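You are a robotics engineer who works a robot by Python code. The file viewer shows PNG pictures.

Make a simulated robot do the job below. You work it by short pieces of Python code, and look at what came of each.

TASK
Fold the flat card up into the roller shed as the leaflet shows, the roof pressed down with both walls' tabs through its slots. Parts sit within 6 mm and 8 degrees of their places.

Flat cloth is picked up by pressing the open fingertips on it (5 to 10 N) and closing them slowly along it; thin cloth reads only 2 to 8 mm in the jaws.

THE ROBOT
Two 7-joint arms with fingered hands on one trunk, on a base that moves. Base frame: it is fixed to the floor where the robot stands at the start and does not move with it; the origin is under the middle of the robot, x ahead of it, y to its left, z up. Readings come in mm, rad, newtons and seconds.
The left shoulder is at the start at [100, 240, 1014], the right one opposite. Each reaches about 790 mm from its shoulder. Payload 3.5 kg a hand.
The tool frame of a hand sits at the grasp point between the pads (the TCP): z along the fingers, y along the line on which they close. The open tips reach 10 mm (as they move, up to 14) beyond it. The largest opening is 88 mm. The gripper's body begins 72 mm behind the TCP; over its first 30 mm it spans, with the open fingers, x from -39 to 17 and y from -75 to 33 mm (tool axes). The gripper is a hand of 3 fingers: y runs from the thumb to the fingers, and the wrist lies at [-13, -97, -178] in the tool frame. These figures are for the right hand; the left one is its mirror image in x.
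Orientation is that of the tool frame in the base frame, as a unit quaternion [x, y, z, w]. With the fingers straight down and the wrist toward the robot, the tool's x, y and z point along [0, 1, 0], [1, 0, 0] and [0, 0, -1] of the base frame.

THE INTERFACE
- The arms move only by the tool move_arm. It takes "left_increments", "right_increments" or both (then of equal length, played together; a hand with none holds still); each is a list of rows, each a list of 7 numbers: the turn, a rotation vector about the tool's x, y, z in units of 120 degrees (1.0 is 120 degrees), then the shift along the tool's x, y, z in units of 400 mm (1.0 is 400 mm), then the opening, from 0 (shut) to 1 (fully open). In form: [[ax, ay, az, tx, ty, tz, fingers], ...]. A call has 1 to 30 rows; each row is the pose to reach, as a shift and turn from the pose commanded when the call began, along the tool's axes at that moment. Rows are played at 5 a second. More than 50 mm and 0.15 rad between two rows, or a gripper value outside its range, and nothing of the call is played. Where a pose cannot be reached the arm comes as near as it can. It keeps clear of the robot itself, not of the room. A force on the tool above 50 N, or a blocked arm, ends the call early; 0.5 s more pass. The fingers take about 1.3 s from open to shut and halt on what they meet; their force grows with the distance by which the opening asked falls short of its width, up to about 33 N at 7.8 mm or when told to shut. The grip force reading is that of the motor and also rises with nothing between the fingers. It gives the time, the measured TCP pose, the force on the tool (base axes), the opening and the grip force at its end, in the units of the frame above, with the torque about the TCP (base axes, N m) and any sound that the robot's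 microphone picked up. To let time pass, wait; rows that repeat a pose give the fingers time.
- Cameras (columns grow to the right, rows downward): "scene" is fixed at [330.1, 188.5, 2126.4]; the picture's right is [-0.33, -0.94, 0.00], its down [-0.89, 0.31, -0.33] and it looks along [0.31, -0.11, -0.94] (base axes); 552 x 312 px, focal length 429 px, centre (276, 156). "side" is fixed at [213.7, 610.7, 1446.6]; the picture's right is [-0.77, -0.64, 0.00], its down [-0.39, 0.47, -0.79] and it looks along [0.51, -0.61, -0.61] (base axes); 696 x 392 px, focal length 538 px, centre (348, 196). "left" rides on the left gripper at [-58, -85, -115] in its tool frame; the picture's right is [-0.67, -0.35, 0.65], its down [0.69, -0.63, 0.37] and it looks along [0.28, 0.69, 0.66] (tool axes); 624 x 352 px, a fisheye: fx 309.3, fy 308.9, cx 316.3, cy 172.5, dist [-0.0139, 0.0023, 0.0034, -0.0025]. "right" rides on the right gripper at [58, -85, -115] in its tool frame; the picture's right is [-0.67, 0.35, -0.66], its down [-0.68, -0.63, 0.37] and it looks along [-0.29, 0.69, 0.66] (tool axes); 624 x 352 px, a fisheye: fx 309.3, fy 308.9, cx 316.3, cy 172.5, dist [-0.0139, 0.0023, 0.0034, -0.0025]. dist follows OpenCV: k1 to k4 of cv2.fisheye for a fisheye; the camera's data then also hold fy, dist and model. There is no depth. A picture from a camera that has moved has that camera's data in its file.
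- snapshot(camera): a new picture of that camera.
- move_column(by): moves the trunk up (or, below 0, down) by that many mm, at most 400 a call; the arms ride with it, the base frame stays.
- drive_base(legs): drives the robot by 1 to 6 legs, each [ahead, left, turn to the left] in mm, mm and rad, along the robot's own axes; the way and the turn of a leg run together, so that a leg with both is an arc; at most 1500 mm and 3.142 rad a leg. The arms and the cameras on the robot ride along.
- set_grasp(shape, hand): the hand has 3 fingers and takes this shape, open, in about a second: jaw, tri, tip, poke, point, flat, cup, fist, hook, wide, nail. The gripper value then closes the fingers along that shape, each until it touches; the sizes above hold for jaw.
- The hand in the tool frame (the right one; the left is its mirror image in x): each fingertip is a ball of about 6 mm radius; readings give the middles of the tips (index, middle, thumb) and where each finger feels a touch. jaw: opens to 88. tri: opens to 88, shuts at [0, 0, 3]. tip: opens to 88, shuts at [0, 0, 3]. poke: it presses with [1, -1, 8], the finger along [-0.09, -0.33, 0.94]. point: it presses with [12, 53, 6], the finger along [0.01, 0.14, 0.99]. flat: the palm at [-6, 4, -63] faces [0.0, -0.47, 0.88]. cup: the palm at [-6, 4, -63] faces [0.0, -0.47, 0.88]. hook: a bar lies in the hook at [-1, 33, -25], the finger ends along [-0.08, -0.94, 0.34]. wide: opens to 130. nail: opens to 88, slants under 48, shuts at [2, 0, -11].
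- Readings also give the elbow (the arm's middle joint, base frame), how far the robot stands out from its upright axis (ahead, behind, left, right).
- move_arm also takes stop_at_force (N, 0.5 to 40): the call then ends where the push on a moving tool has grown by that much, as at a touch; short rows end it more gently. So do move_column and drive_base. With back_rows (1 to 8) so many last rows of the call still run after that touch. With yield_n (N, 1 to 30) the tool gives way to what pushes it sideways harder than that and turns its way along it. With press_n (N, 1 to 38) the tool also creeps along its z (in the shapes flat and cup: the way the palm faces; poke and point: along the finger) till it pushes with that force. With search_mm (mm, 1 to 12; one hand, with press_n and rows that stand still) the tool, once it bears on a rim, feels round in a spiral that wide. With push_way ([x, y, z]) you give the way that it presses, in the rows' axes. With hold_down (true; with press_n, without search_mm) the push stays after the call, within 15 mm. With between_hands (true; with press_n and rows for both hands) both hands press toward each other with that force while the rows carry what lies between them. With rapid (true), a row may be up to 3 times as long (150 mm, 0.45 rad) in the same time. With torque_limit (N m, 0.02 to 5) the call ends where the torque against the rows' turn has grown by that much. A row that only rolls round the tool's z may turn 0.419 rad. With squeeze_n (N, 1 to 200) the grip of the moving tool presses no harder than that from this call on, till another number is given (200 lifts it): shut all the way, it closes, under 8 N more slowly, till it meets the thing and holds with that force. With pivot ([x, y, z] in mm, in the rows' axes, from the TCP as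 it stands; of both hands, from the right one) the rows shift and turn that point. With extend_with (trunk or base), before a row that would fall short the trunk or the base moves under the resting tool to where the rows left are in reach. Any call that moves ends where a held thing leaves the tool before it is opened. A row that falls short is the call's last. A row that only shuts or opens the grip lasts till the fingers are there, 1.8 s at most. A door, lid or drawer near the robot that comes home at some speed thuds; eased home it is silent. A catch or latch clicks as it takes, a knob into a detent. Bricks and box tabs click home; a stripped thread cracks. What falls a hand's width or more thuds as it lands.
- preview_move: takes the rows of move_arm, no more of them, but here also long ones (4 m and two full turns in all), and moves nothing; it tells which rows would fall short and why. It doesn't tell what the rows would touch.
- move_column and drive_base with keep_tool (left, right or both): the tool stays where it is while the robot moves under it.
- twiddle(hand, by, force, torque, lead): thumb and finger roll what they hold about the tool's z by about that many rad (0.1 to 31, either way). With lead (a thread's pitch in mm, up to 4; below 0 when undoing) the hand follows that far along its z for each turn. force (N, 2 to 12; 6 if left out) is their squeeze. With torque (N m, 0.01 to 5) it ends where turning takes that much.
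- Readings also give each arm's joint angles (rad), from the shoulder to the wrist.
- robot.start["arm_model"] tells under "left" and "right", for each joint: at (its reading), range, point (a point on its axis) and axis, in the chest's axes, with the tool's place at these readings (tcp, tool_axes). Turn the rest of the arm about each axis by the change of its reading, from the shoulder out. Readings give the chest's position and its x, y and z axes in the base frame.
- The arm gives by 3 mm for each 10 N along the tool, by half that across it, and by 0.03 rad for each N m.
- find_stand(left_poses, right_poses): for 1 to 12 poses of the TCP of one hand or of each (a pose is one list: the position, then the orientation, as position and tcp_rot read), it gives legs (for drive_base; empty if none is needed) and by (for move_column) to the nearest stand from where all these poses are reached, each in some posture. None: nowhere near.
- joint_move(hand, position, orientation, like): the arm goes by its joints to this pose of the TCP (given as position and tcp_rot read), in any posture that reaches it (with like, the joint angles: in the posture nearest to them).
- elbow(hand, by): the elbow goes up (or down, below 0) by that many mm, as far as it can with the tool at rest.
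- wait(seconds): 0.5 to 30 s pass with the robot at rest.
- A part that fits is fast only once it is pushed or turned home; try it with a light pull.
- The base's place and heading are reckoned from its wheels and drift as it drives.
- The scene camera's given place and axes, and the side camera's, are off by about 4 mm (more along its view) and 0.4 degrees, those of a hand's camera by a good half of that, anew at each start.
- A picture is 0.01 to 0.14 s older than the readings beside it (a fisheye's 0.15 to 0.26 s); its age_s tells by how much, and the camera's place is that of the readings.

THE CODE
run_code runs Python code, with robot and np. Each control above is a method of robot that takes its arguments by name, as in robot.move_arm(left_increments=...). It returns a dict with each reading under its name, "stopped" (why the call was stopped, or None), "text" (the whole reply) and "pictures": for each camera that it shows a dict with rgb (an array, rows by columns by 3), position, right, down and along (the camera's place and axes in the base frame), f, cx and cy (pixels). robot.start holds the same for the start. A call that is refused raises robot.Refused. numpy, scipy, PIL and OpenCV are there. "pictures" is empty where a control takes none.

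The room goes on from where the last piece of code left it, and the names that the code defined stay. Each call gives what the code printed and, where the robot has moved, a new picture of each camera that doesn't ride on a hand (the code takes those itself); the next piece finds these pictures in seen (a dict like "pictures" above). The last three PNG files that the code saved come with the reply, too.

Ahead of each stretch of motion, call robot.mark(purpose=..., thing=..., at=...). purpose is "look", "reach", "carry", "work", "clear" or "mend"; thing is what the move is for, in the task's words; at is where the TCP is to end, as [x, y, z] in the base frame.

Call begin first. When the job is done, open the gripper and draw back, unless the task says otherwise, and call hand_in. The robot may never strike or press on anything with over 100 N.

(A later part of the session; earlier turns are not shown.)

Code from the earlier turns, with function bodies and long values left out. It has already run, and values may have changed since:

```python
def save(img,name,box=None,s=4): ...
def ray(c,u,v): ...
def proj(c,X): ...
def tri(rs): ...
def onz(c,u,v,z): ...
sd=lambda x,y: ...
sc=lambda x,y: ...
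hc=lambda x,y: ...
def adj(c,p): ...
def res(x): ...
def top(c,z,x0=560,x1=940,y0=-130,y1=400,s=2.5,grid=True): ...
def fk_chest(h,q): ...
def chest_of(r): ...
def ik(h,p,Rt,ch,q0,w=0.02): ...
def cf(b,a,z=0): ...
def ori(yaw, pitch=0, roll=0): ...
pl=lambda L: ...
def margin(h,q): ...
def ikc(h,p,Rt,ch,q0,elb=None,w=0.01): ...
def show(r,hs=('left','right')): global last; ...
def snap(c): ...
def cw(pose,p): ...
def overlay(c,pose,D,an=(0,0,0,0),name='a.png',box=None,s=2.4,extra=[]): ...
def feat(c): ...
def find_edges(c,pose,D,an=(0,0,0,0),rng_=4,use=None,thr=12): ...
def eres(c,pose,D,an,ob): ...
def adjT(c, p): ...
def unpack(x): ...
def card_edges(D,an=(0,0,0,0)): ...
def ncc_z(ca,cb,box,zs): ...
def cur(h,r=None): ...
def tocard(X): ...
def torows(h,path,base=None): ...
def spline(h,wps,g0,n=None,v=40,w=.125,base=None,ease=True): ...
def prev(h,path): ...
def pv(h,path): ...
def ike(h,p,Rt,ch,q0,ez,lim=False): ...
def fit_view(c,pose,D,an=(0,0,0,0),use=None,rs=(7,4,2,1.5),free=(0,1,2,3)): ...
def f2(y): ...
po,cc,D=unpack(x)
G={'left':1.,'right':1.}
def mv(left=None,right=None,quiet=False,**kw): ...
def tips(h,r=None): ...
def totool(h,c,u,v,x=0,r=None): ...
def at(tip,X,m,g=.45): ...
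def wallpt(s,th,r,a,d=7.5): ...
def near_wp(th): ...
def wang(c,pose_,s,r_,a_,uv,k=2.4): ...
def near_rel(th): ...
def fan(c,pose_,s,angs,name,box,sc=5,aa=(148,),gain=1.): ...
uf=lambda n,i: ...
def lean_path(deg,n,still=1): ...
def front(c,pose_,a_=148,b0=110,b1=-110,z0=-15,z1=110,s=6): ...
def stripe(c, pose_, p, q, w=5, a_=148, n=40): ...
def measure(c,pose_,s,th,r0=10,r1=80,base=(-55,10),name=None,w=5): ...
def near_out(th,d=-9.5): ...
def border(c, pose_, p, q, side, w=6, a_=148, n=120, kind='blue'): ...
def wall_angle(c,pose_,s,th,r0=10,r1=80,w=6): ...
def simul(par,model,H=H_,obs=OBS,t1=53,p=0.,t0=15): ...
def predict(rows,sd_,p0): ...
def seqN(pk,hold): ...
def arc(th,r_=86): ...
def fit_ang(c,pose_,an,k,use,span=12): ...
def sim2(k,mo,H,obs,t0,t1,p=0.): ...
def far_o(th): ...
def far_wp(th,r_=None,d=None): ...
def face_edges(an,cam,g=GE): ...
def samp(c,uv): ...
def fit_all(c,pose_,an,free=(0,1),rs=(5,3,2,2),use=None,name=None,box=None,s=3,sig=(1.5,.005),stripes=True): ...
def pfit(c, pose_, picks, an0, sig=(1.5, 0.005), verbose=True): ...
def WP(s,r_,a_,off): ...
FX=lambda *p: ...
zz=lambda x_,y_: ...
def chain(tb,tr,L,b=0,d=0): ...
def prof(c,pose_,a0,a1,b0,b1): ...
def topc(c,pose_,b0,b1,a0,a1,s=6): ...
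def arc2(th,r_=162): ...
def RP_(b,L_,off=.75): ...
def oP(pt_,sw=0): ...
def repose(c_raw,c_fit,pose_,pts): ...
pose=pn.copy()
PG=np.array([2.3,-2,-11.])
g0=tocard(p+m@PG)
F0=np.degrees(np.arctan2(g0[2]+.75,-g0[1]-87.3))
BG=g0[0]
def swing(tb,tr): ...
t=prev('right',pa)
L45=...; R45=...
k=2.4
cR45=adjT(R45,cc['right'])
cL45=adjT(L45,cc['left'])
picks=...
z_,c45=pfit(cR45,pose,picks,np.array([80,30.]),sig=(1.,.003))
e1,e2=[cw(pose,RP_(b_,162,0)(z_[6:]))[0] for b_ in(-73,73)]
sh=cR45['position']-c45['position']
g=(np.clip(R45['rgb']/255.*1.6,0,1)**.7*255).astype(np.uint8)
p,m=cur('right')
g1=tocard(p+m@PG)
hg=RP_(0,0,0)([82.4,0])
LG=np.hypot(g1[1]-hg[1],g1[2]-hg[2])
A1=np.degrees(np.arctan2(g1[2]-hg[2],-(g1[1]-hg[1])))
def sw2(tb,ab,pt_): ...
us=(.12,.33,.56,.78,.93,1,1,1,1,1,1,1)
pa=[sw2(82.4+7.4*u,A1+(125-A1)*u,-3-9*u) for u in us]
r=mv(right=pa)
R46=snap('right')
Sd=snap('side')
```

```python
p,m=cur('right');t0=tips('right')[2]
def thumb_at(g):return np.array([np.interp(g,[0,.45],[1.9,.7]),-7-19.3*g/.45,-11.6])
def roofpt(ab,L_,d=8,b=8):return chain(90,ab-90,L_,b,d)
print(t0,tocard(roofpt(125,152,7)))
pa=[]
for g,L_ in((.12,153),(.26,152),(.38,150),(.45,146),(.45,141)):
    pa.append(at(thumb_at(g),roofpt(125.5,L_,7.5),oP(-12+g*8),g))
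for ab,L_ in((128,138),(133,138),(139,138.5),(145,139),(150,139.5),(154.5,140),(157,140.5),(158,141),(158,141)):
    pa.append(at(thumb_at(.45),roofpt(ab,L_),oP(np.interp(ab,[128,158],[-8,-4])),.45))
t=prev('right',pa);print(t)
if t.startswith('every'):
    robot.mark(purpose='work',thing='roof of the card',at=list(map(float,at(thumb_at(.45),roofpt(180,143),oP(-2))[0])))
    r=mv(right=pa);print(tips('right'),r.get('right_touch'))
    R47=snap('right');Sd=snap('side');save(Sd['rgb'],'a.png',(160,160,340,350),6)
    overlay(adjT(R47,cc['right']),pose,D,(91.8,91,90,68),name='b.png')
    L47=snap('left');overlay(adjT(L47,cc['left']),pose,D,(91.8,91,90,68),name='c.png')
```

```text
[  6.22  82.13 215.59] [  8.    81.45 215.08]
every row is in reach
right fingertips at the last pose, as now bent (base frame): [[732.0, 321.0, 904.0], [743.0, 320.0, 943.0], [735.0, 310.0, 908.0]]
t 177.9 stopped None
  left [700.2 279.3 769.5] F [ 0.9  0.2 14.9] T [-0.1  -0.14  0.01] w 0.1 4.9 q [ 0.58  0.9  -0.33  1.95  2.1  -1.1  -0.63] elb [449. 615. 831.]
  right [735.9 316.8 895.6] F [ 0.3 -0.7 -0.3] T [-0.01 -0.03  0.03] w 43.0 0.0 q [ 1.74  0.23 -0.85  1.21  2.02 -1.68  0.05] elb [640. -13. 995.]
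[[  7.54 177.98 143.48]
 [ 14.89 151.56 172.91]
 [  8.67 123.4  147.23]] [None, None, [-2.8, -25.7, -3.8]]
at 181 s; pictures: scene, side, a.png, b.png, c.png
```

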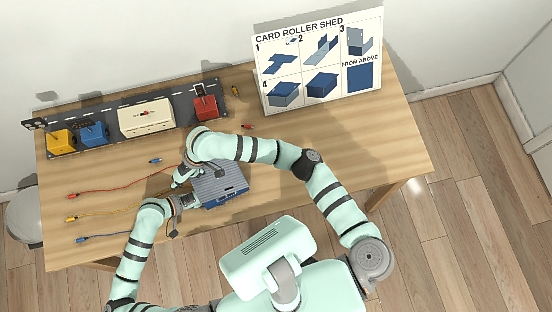

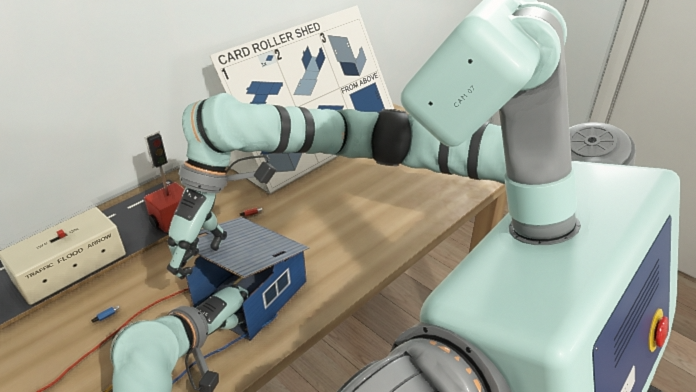

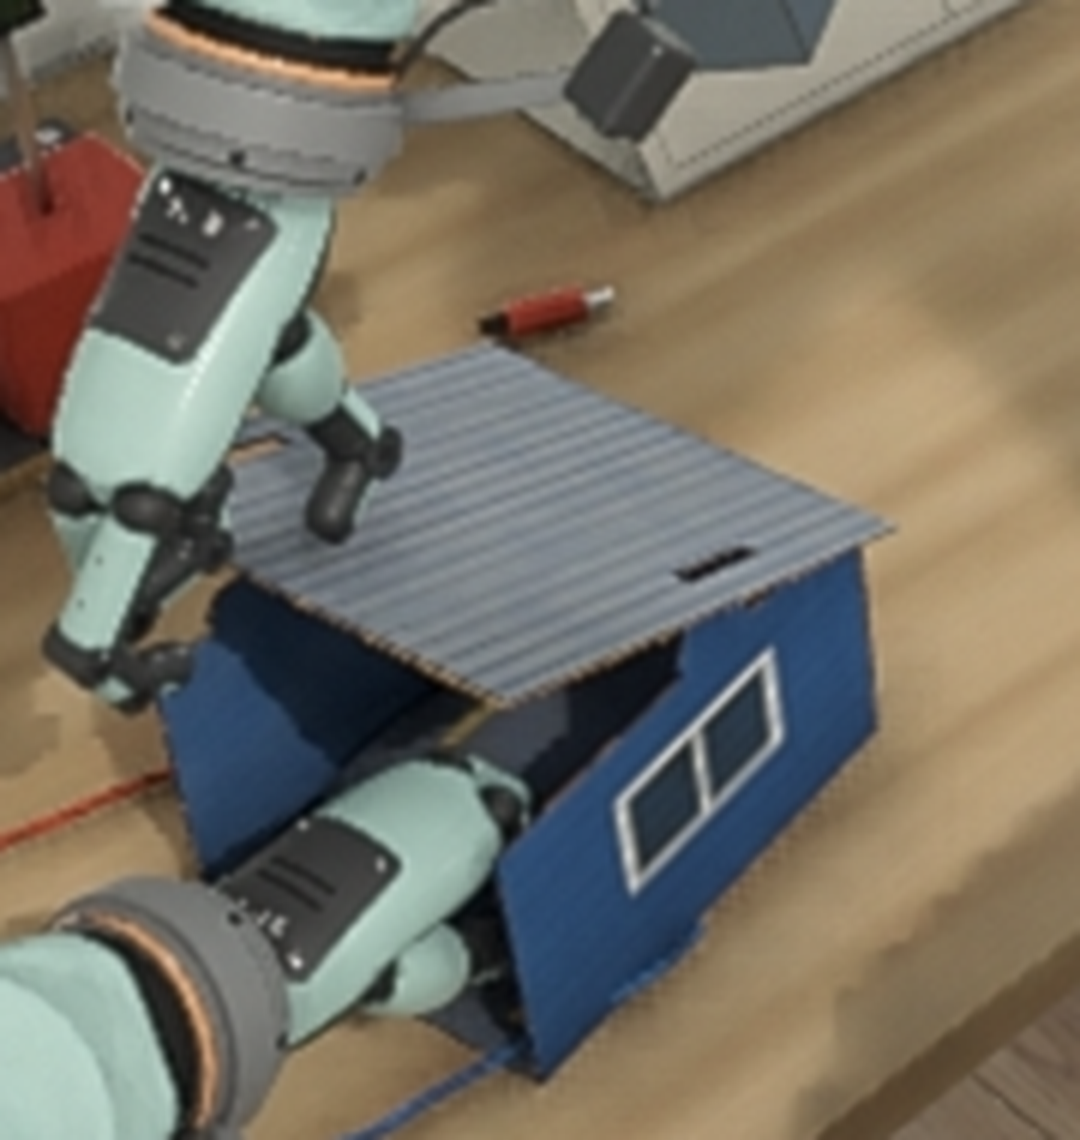

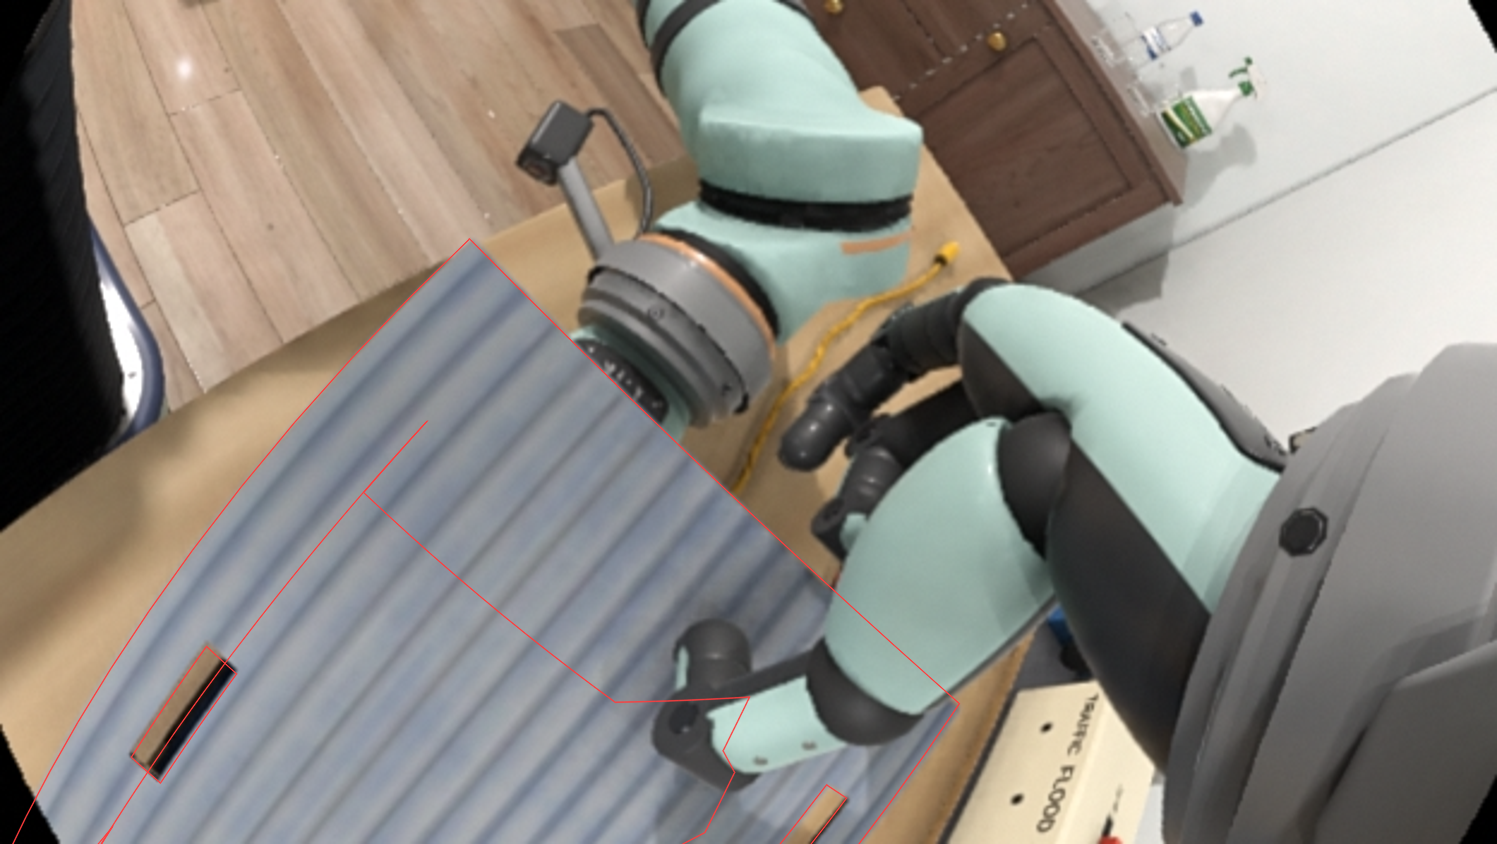

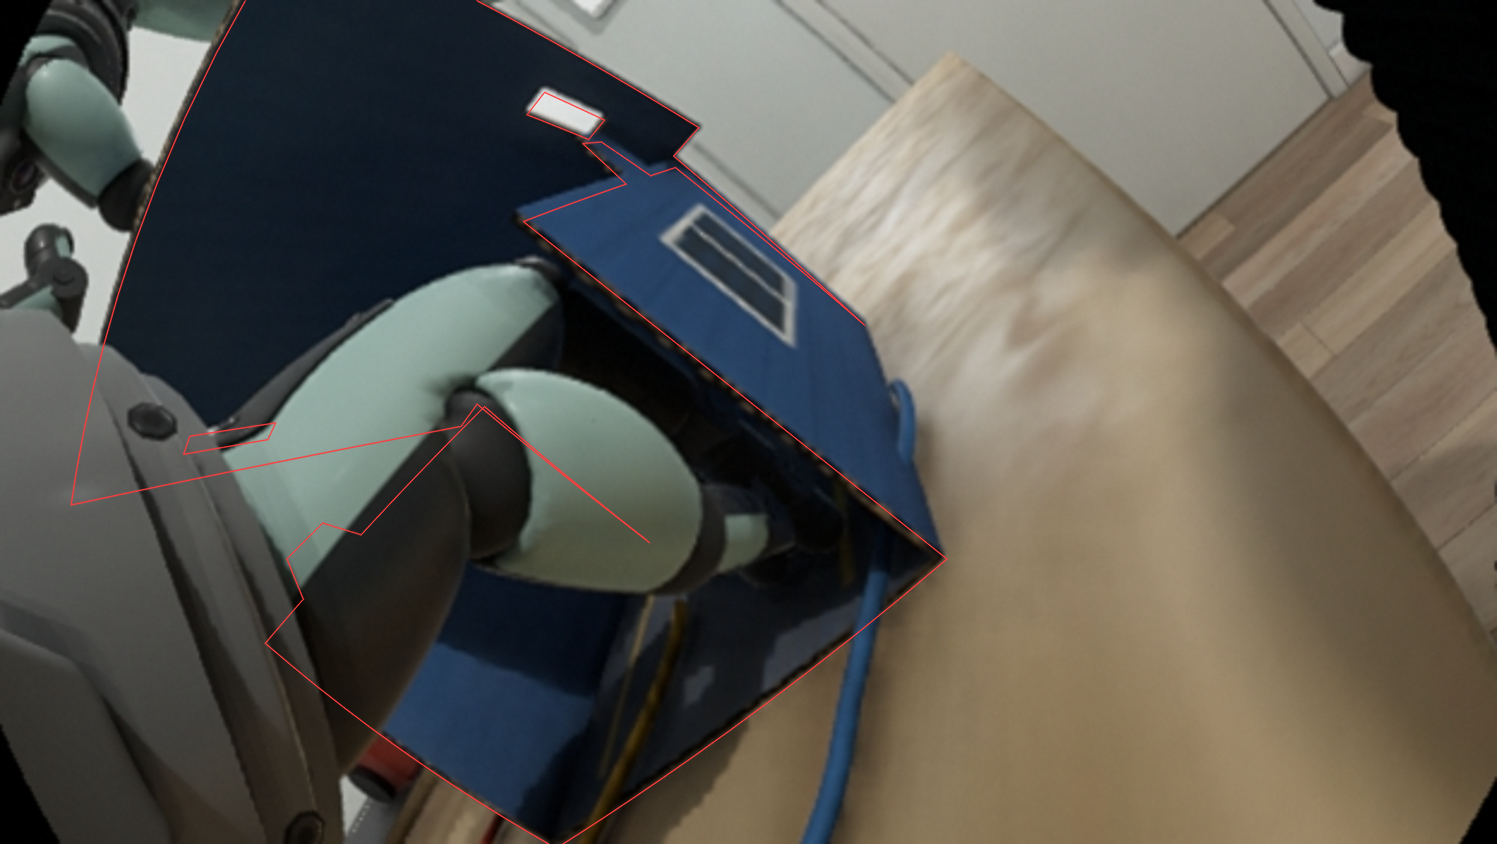

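```python
import inspect
print(last['text'])
pr=snap('right'); pl=snap('left'); ps=snap('side')
save(pr['rgb'],'r.png',None,2) if True else None
save(pl['rgb'],'l.png',None,2)
save(ps['rgb'],'s.png',None,2)
```

```text
t: 177.9
left_position: [700.2, 279.3, 769.5]
left_tcp_rot: [0.963, 0.075, 0.021, 0.26]
left_wrist_force: [0.9, 0.2, 14.9]
left_still pressing with: 16
left_wrist_torque: [-0.1, -0.14, 0.01]
left_grip_width: 0.1
left_grip_force: 4.9
left_shape: jaw
left_fingertips: [[-5.8, 0.3, 3.4], [8.8, 3.4, 2.1], [0.9, 5.9, 0.1]]
left_touch: [-, [7.8, 3.1, 4.5], -]
left_joint angles: [0.585, 0.895, -0.332, 1.95, 2.105, -1.103, -0.634]
left_elbow: [449.2, 615.4, 831.4]
right_position: [735.9, 316.8, 895.6]
right_tcp_rot: [-0.069, 0.997, -0.037, 0.002]
right_wrist_force: [0.3, -0.7, -0.3]
right_wrist_torque: [-0.01, -0.03, 0.03]
right_grip_width: 43.0
right_grip_force: 0.0
right_shape: nail
right_fingertips: [[0.8, 25.7, -11.1], [-6.6, -2.8, -38.5], [-0.5, -29.0, -10.8]]
right_touch: [-, -, [-2.8, -25.7, -3.8]]
right_joint angles: [1.744, 0.23, -0.85, 1.211, 2.016, -1.682, 0.054]
right_elbow: [639.8, -13.0, 995.0]
right joints allow a turn about the tool's z of: [1.92, -0.698]
trunk travel left (down, up): [-114.0, 341.0]
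robot x, y, heading: [223.8, 162.8, -0.01]
stands out: [591.0, 256.0, 531.0, 304.0]
chest position: [286.7, 164.0, 1024.2]
chest axes: [[0.9528, -0.0066, -0.3036], [0.0067, 1.0, -0.0009], [0.3036, -0.0011, 0.9528]]
at 184 s; pictures: r.png, l.png, s.png
```

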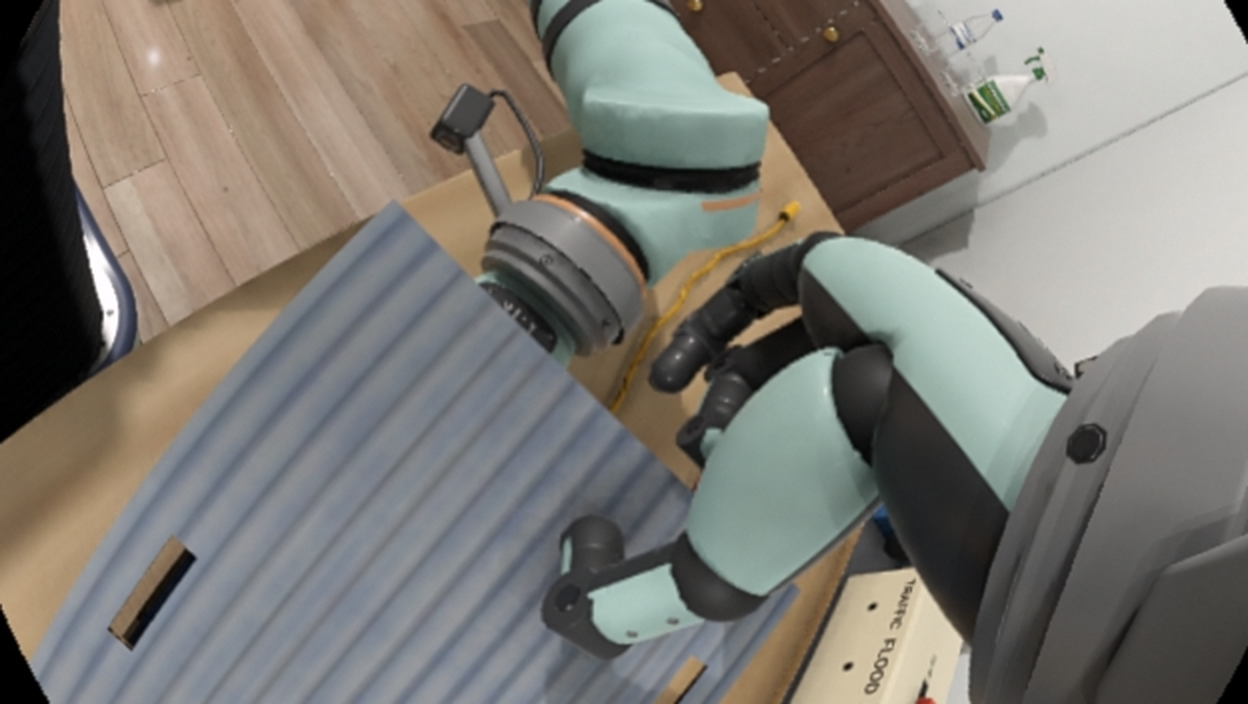

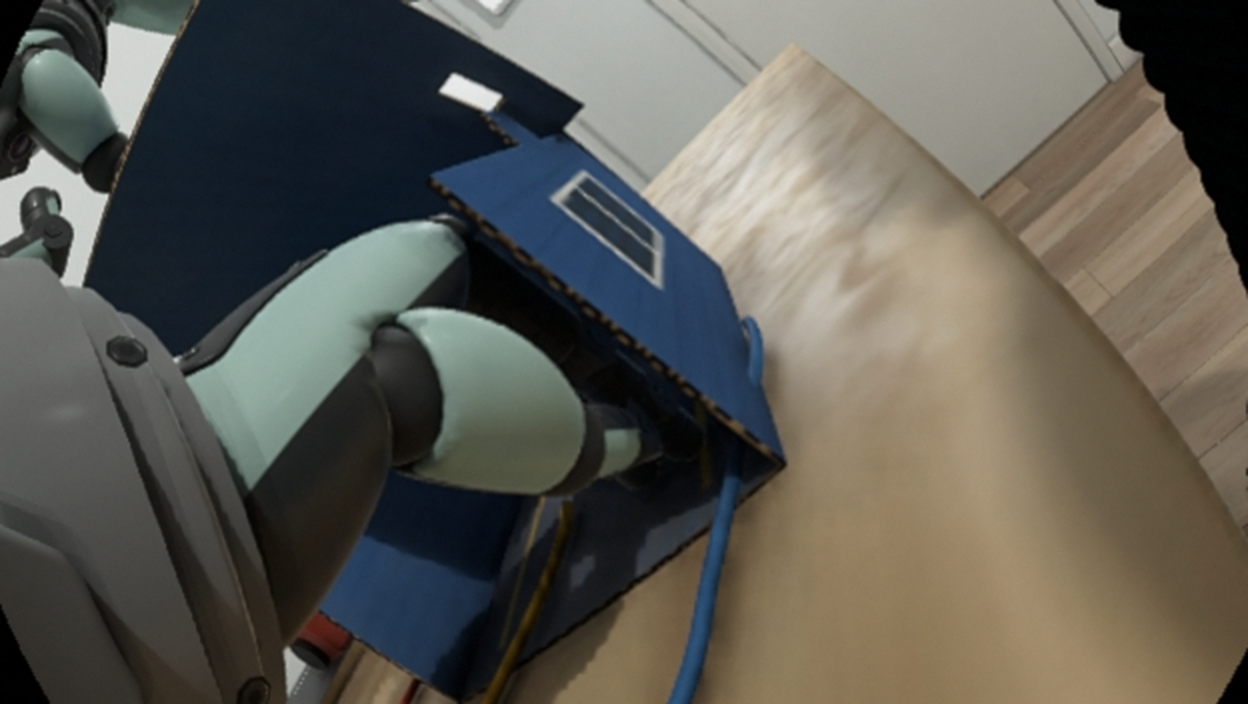

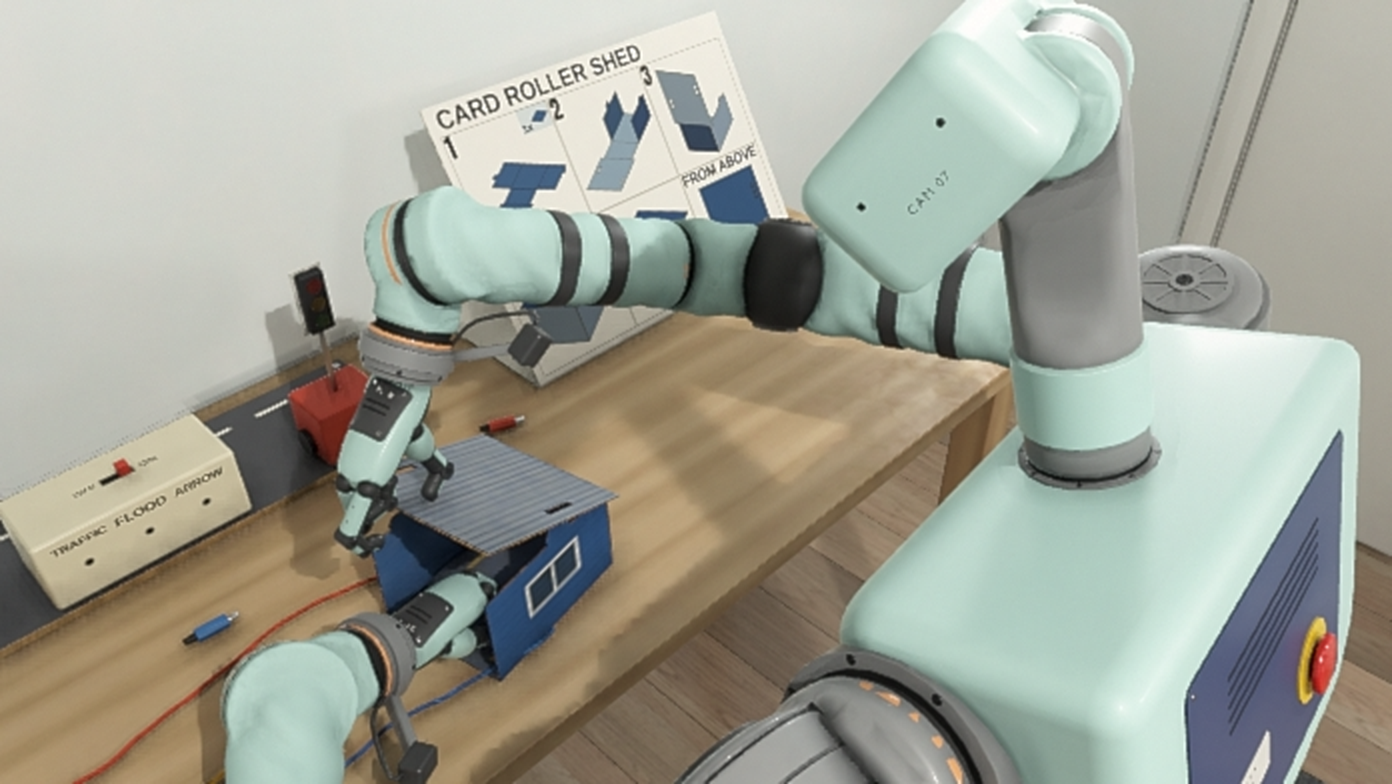

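```python
print(G)
print(tocard(cur('left')[0]), tips('left'))
mL=ori(-90,30)
path=spline('left',[(cf(-32,124,17),mL,0),(cf(-28,165,21),mL,0),(cf(-25,215,28),mL,0),(cf(-25,275,45),mL,0)],0,v=25)
for p in path: print(tocard(p[0]).round(1))
print(prev('left',path))
```

```text
{'left': 0, 'right': 0.45}
[-32.38 119.43   8.21] [[-38.15 117.37   5.42]
 [-23.53 115.56   8.12]
 [-31.41 114.29  11.1 ]]
[-32.  123.9  17. ]
[-30.1 143.4  19.6]
[-27.8 167.   21.2]
[-26.3 188.6  23.9]
[-25.2 210.   27.1]
[-24.6 231.2  31.5]
[-24.5 252.2  37.3]
[-24.8 267.8  42.4]
[-25. 275.  45.]
every row is in reach
left fingertips at the last pose, as now bent (base frame): [[681.0, 432.0, 797.0], [695.0, 432.0, 799.0], [687.0, 429.0, 803.0]]
at 186 s; pictures: scene, side
```

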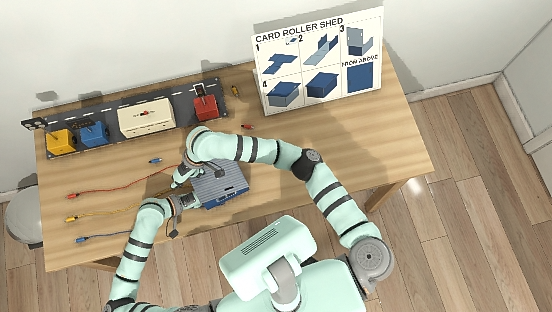

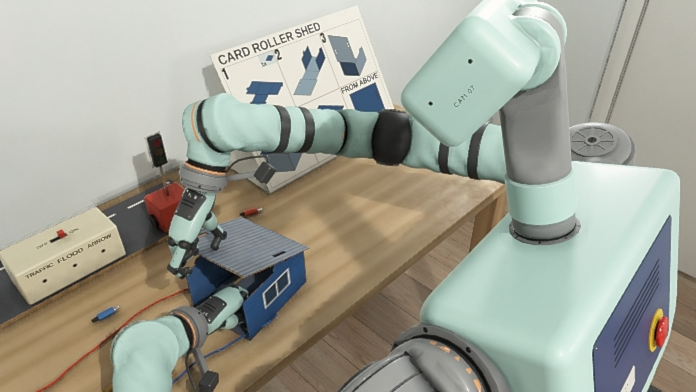

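```python
robot.mark(purpose='clear',thing='roller shed floor',at=[float(x) for x in path[-1][0]])
r=mv(left=path)
print(r['text'][:200])
pr=snap('right'); pl=snap('left'); ps=snap('side')
save(pr['rgb'],'r.png',None,2)
save(pl['rgb'],'l.png',None,2)
save(ps['rgb'],'s.png',(130,170,370,370),5)
print(tips('right'))
```

```text
t 188.7 stopped None
  left [685.  433.5 799.1] F [ 0.7 -0.3 -0.4] T [-0.01 -0.01 -0.02] w 0.1 21.5 q [ 0.34  1.15  0.    1.81  2.63 -1.43 -0.84] elb [391. 669. 885.]
  right [736.6 316.7 894.6] F [0.4 0.6 0.2] T [-0.02  0.01  0.01] w 41.7 0.0 q [ 1.74  0.24 -0.85  1.22  2.02 -1.68  0.06] elb [639. -13. 992.]
t: 188.7
left_position: [685.0, 433.5, 799.1]
left_tcp_rot: [0.964, 0.069, 0.013, 0.255]
left_wrist_force: [0.7, -0.3, -0.4]
left_wrist_torque: [-0.01, -0.01, -0.02]
left_grip_width: 0.1
left_grip_for
[[  8.24 177.78 142.48]
 [ 15.64 151.36 171.89]
 [  9.37 123.2  146.22]]
at 190 s; pictures: scene, side, r.png, l.png, s.png
```

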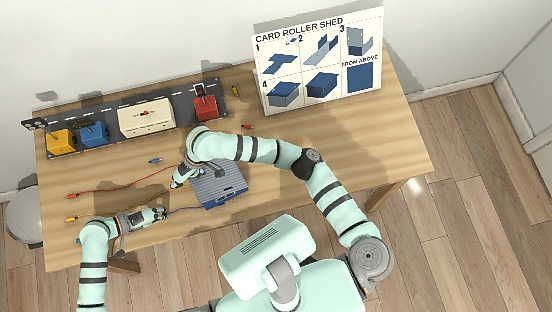

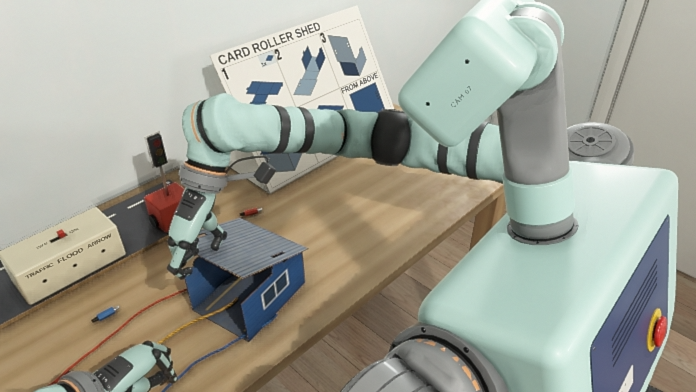

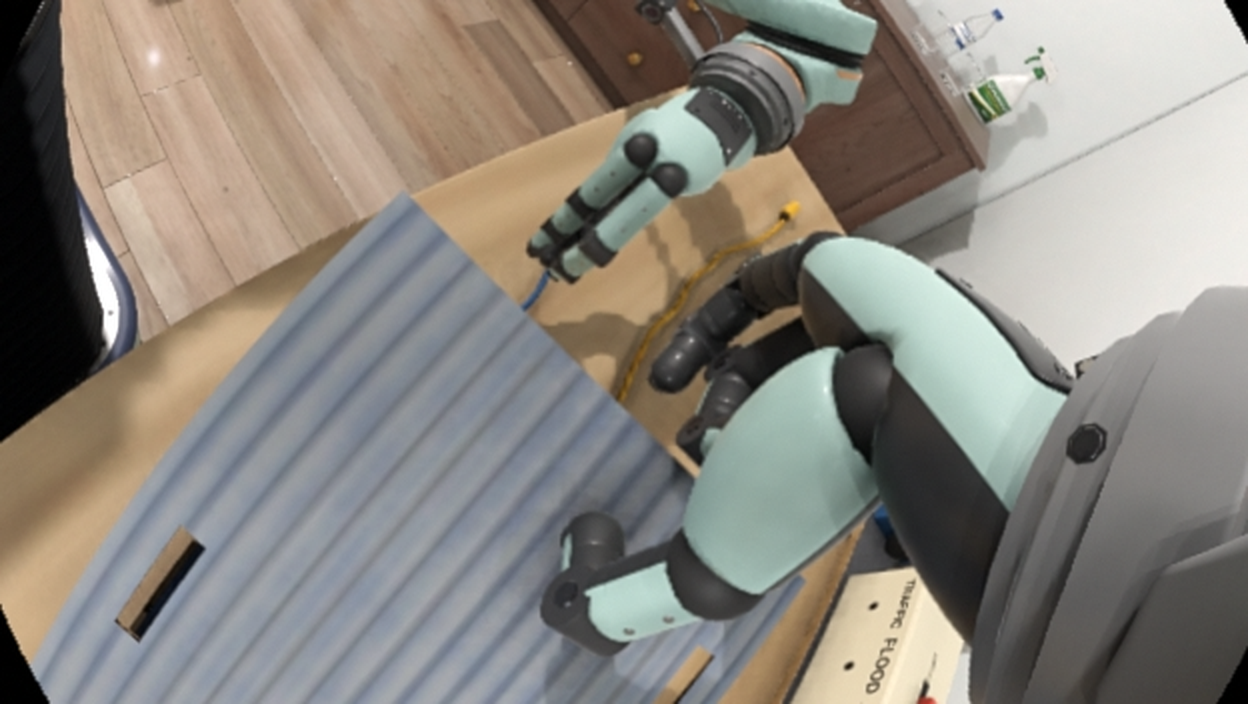

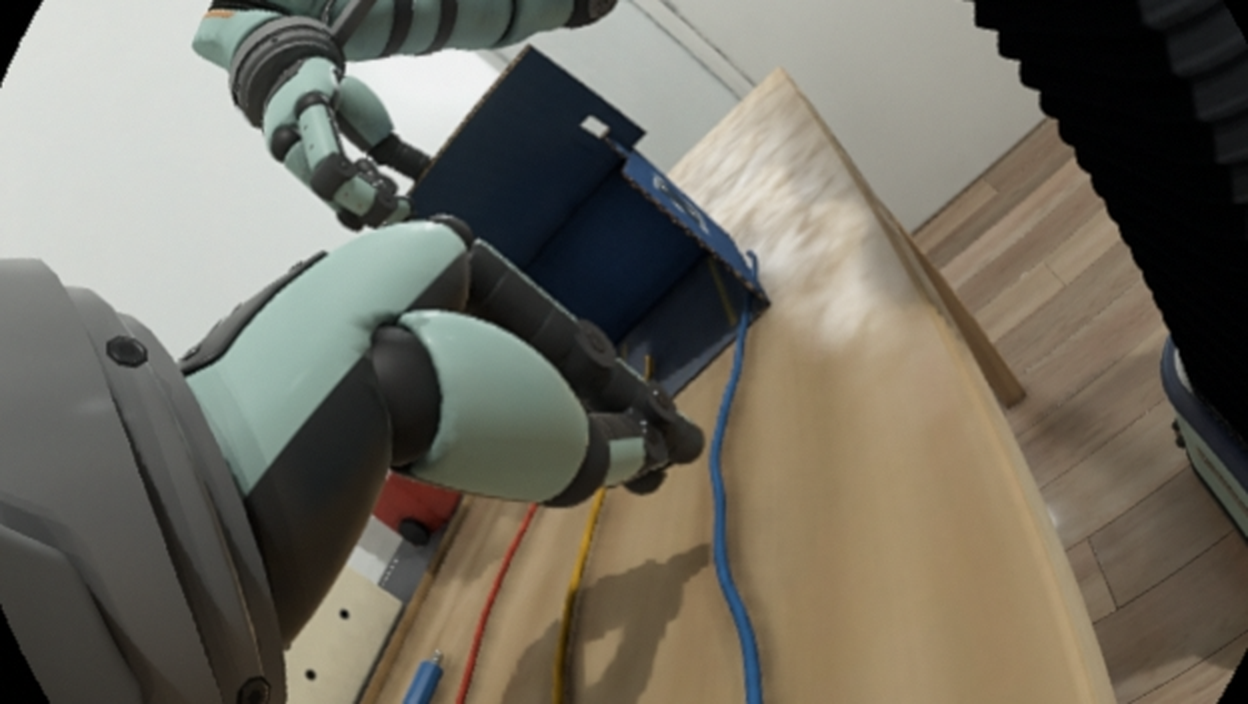

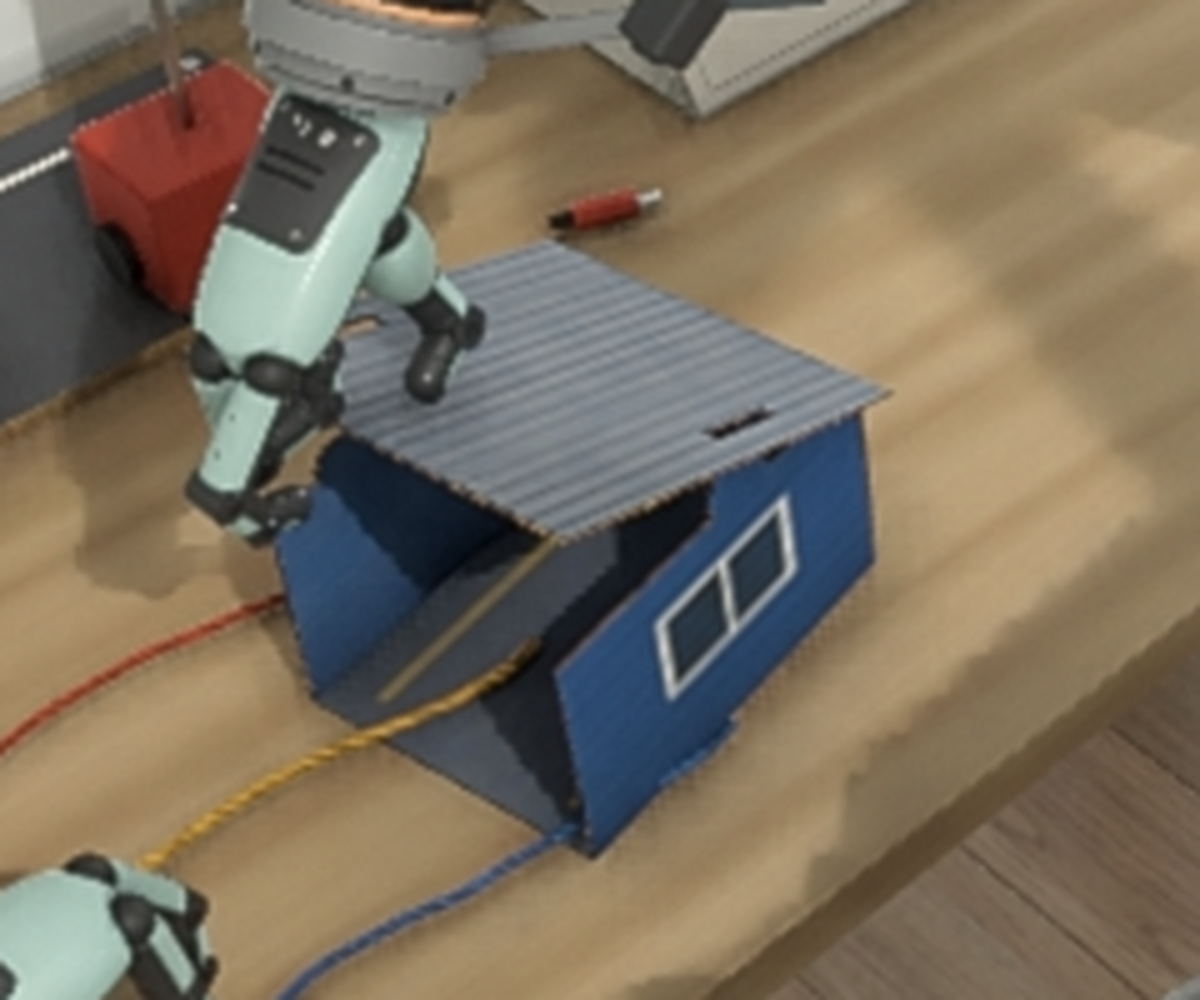

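```python
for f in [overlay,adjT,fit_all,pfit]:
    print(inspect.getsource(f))
print(RP_.keys() if hasattr(RP_,'keys') else RP_)
print(D, pose, cc)
overlay(adjT(pr,cc['right']),pose,D,(91.8,91,90,68),name='or.png')
overlay(adjT(pl,cc['left']),pose,D,(91.8,91,90,68),name='ol.png')
overlay(adjT(ps,cc['side']),pose,D,(91.8,91,90,68),name='os.png')
```

```text
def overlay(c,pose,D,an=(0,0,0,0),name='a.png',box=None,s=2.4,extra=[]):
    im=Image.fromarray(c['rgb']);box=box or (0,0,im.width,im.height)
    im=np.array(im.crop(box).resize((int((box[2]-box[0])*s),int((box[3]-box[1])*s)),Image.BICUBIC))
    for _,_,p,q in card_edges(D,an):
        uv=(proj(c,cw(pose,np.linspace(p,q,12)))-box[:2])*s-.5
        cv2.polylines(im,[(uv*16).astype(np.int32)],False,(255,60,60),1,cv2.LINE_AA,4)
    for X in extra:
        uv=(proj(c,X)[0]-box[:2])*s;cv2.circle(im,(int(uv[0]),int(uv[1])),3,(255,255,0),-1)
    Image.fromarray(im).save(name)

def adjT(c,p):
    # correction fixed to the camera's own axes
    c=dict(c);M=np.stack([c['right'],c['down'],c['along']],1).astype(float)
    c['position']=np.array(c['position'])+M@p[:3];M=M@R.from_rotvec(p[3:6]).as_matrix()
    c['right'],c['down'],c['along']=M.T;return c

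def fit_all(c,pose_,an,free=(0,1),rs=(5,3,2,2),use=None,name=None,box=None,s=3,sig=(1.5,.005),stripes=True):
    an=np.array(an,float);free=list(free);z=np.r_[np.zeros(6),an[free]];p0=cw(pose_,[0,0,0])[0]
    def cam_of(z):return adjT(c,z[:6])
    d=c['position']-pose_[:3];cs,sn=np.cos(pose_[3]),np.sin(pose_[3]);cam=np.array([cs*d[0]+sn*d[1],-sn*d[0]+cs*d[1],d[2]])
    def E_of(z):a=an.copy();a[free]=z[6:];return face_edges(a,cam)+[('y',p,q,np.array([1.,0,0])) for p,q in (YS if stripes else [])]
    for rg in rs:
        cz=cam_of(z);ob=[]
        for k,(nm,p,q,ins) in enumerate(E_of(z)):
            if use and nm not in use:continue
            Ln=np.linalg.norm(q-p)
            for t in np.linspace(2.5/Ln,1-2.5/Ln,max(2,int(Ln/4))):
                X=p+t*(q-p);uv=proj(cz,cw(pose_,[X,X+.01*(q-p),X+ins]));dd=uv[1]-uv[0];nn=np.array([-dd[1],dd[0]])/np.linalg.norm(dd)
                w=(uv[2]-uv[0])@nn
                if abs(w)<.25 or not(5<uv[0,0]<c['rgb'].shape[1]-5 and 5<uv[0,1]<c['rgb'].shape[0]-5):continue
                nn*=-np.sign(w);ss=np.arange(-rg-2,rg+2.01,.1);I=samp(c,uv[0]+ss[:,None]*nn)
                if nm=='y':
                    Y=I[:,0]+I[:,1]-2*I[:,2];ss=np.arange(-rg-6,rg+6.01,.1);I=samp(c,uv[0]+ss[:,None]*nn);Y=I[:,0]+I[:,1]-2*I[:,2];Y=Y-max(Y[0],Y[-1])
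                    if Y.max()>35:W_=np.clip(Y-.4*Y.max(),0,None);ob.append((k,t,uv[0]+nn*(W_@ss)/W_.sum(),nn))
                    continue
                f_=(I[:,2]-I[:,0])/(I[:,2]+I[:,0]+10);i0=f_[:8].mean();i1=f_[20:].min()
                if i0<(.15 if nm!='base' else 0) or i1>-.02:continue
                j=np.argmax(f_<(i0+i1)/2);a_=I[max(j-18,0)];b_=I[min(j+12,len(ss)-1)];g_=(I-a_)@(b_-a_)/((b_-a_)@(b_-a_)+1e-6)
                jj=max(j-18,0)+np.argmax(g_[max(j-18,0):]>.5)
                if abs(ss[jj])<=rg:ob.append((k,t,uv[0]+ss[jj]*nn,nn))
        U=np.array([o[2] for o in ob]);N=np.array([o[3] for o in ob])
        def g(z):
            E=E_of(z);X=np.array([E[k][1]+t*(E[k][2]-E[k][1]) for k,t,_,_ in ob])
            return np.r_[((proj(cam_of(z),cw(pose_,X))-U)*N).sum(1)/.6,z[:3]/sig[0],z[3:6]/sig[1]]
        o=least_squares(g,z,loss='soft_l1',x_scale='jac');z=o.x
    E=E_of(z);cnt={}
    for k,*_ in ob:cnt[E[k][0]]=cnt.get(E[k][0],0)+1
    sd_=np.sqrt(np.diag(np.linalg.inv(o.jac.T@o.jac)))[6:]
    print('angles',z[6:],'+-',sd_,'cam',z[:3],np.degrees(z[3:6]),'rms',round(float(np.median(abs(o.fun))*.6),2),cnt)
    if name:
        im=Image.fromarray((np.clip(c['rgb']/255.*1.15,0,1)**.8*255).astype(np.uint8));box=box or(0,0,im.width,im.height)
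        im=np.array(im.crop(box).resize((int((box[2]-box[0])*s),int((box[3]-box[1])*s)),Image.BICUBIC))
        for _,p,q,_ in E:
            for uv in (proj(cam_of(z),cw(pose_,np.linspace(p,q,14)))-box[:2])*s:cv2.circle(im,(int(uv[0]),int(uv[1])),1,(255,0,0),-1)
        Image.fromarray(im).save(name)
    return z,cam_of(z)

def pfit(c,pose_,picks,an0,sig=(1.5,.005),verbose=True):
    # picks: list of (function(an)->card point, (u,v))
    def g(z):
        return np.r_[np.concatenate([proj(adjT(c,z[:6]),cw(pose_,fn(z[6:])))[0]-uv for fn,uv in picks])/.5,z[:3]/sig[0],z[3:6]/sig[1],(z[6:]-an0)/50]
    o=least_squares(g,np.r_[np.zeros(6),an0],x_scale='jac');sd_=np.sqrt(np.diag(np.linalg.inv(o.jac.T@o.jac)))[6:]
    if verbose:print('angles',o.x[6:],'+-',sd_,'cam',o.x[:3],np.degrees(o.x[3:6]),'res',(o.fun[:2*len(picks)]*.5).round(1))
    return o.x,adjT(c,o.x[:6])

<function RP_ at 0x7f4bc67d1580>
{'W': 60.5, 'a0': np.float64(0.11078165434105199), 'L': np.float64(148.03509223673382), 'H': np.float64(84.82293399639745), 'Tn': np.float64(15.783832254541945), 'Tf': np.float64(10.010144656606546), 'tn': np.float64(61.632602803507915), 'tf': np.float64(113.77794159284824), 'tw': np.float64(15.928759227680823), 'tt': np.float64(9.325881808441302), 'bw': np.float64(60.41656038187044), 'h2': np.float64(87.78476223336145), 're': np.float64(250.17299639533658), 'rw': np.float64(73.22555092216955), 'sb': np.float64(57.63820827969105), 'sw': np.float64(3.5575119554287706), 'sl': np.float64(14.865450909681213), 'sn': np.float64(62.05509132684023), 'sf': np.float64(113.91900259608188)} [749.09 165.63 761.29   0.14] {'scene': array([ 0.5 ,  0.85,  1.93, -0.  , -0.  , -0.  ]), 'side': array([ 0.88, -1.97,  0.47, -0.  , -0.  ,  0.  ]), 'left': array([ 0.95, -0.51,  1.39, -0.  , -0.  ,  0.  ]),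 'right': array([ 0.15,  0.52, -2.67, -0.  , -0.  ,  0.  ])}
at 190 s; pictures: or.png, ol.png, os.png
```

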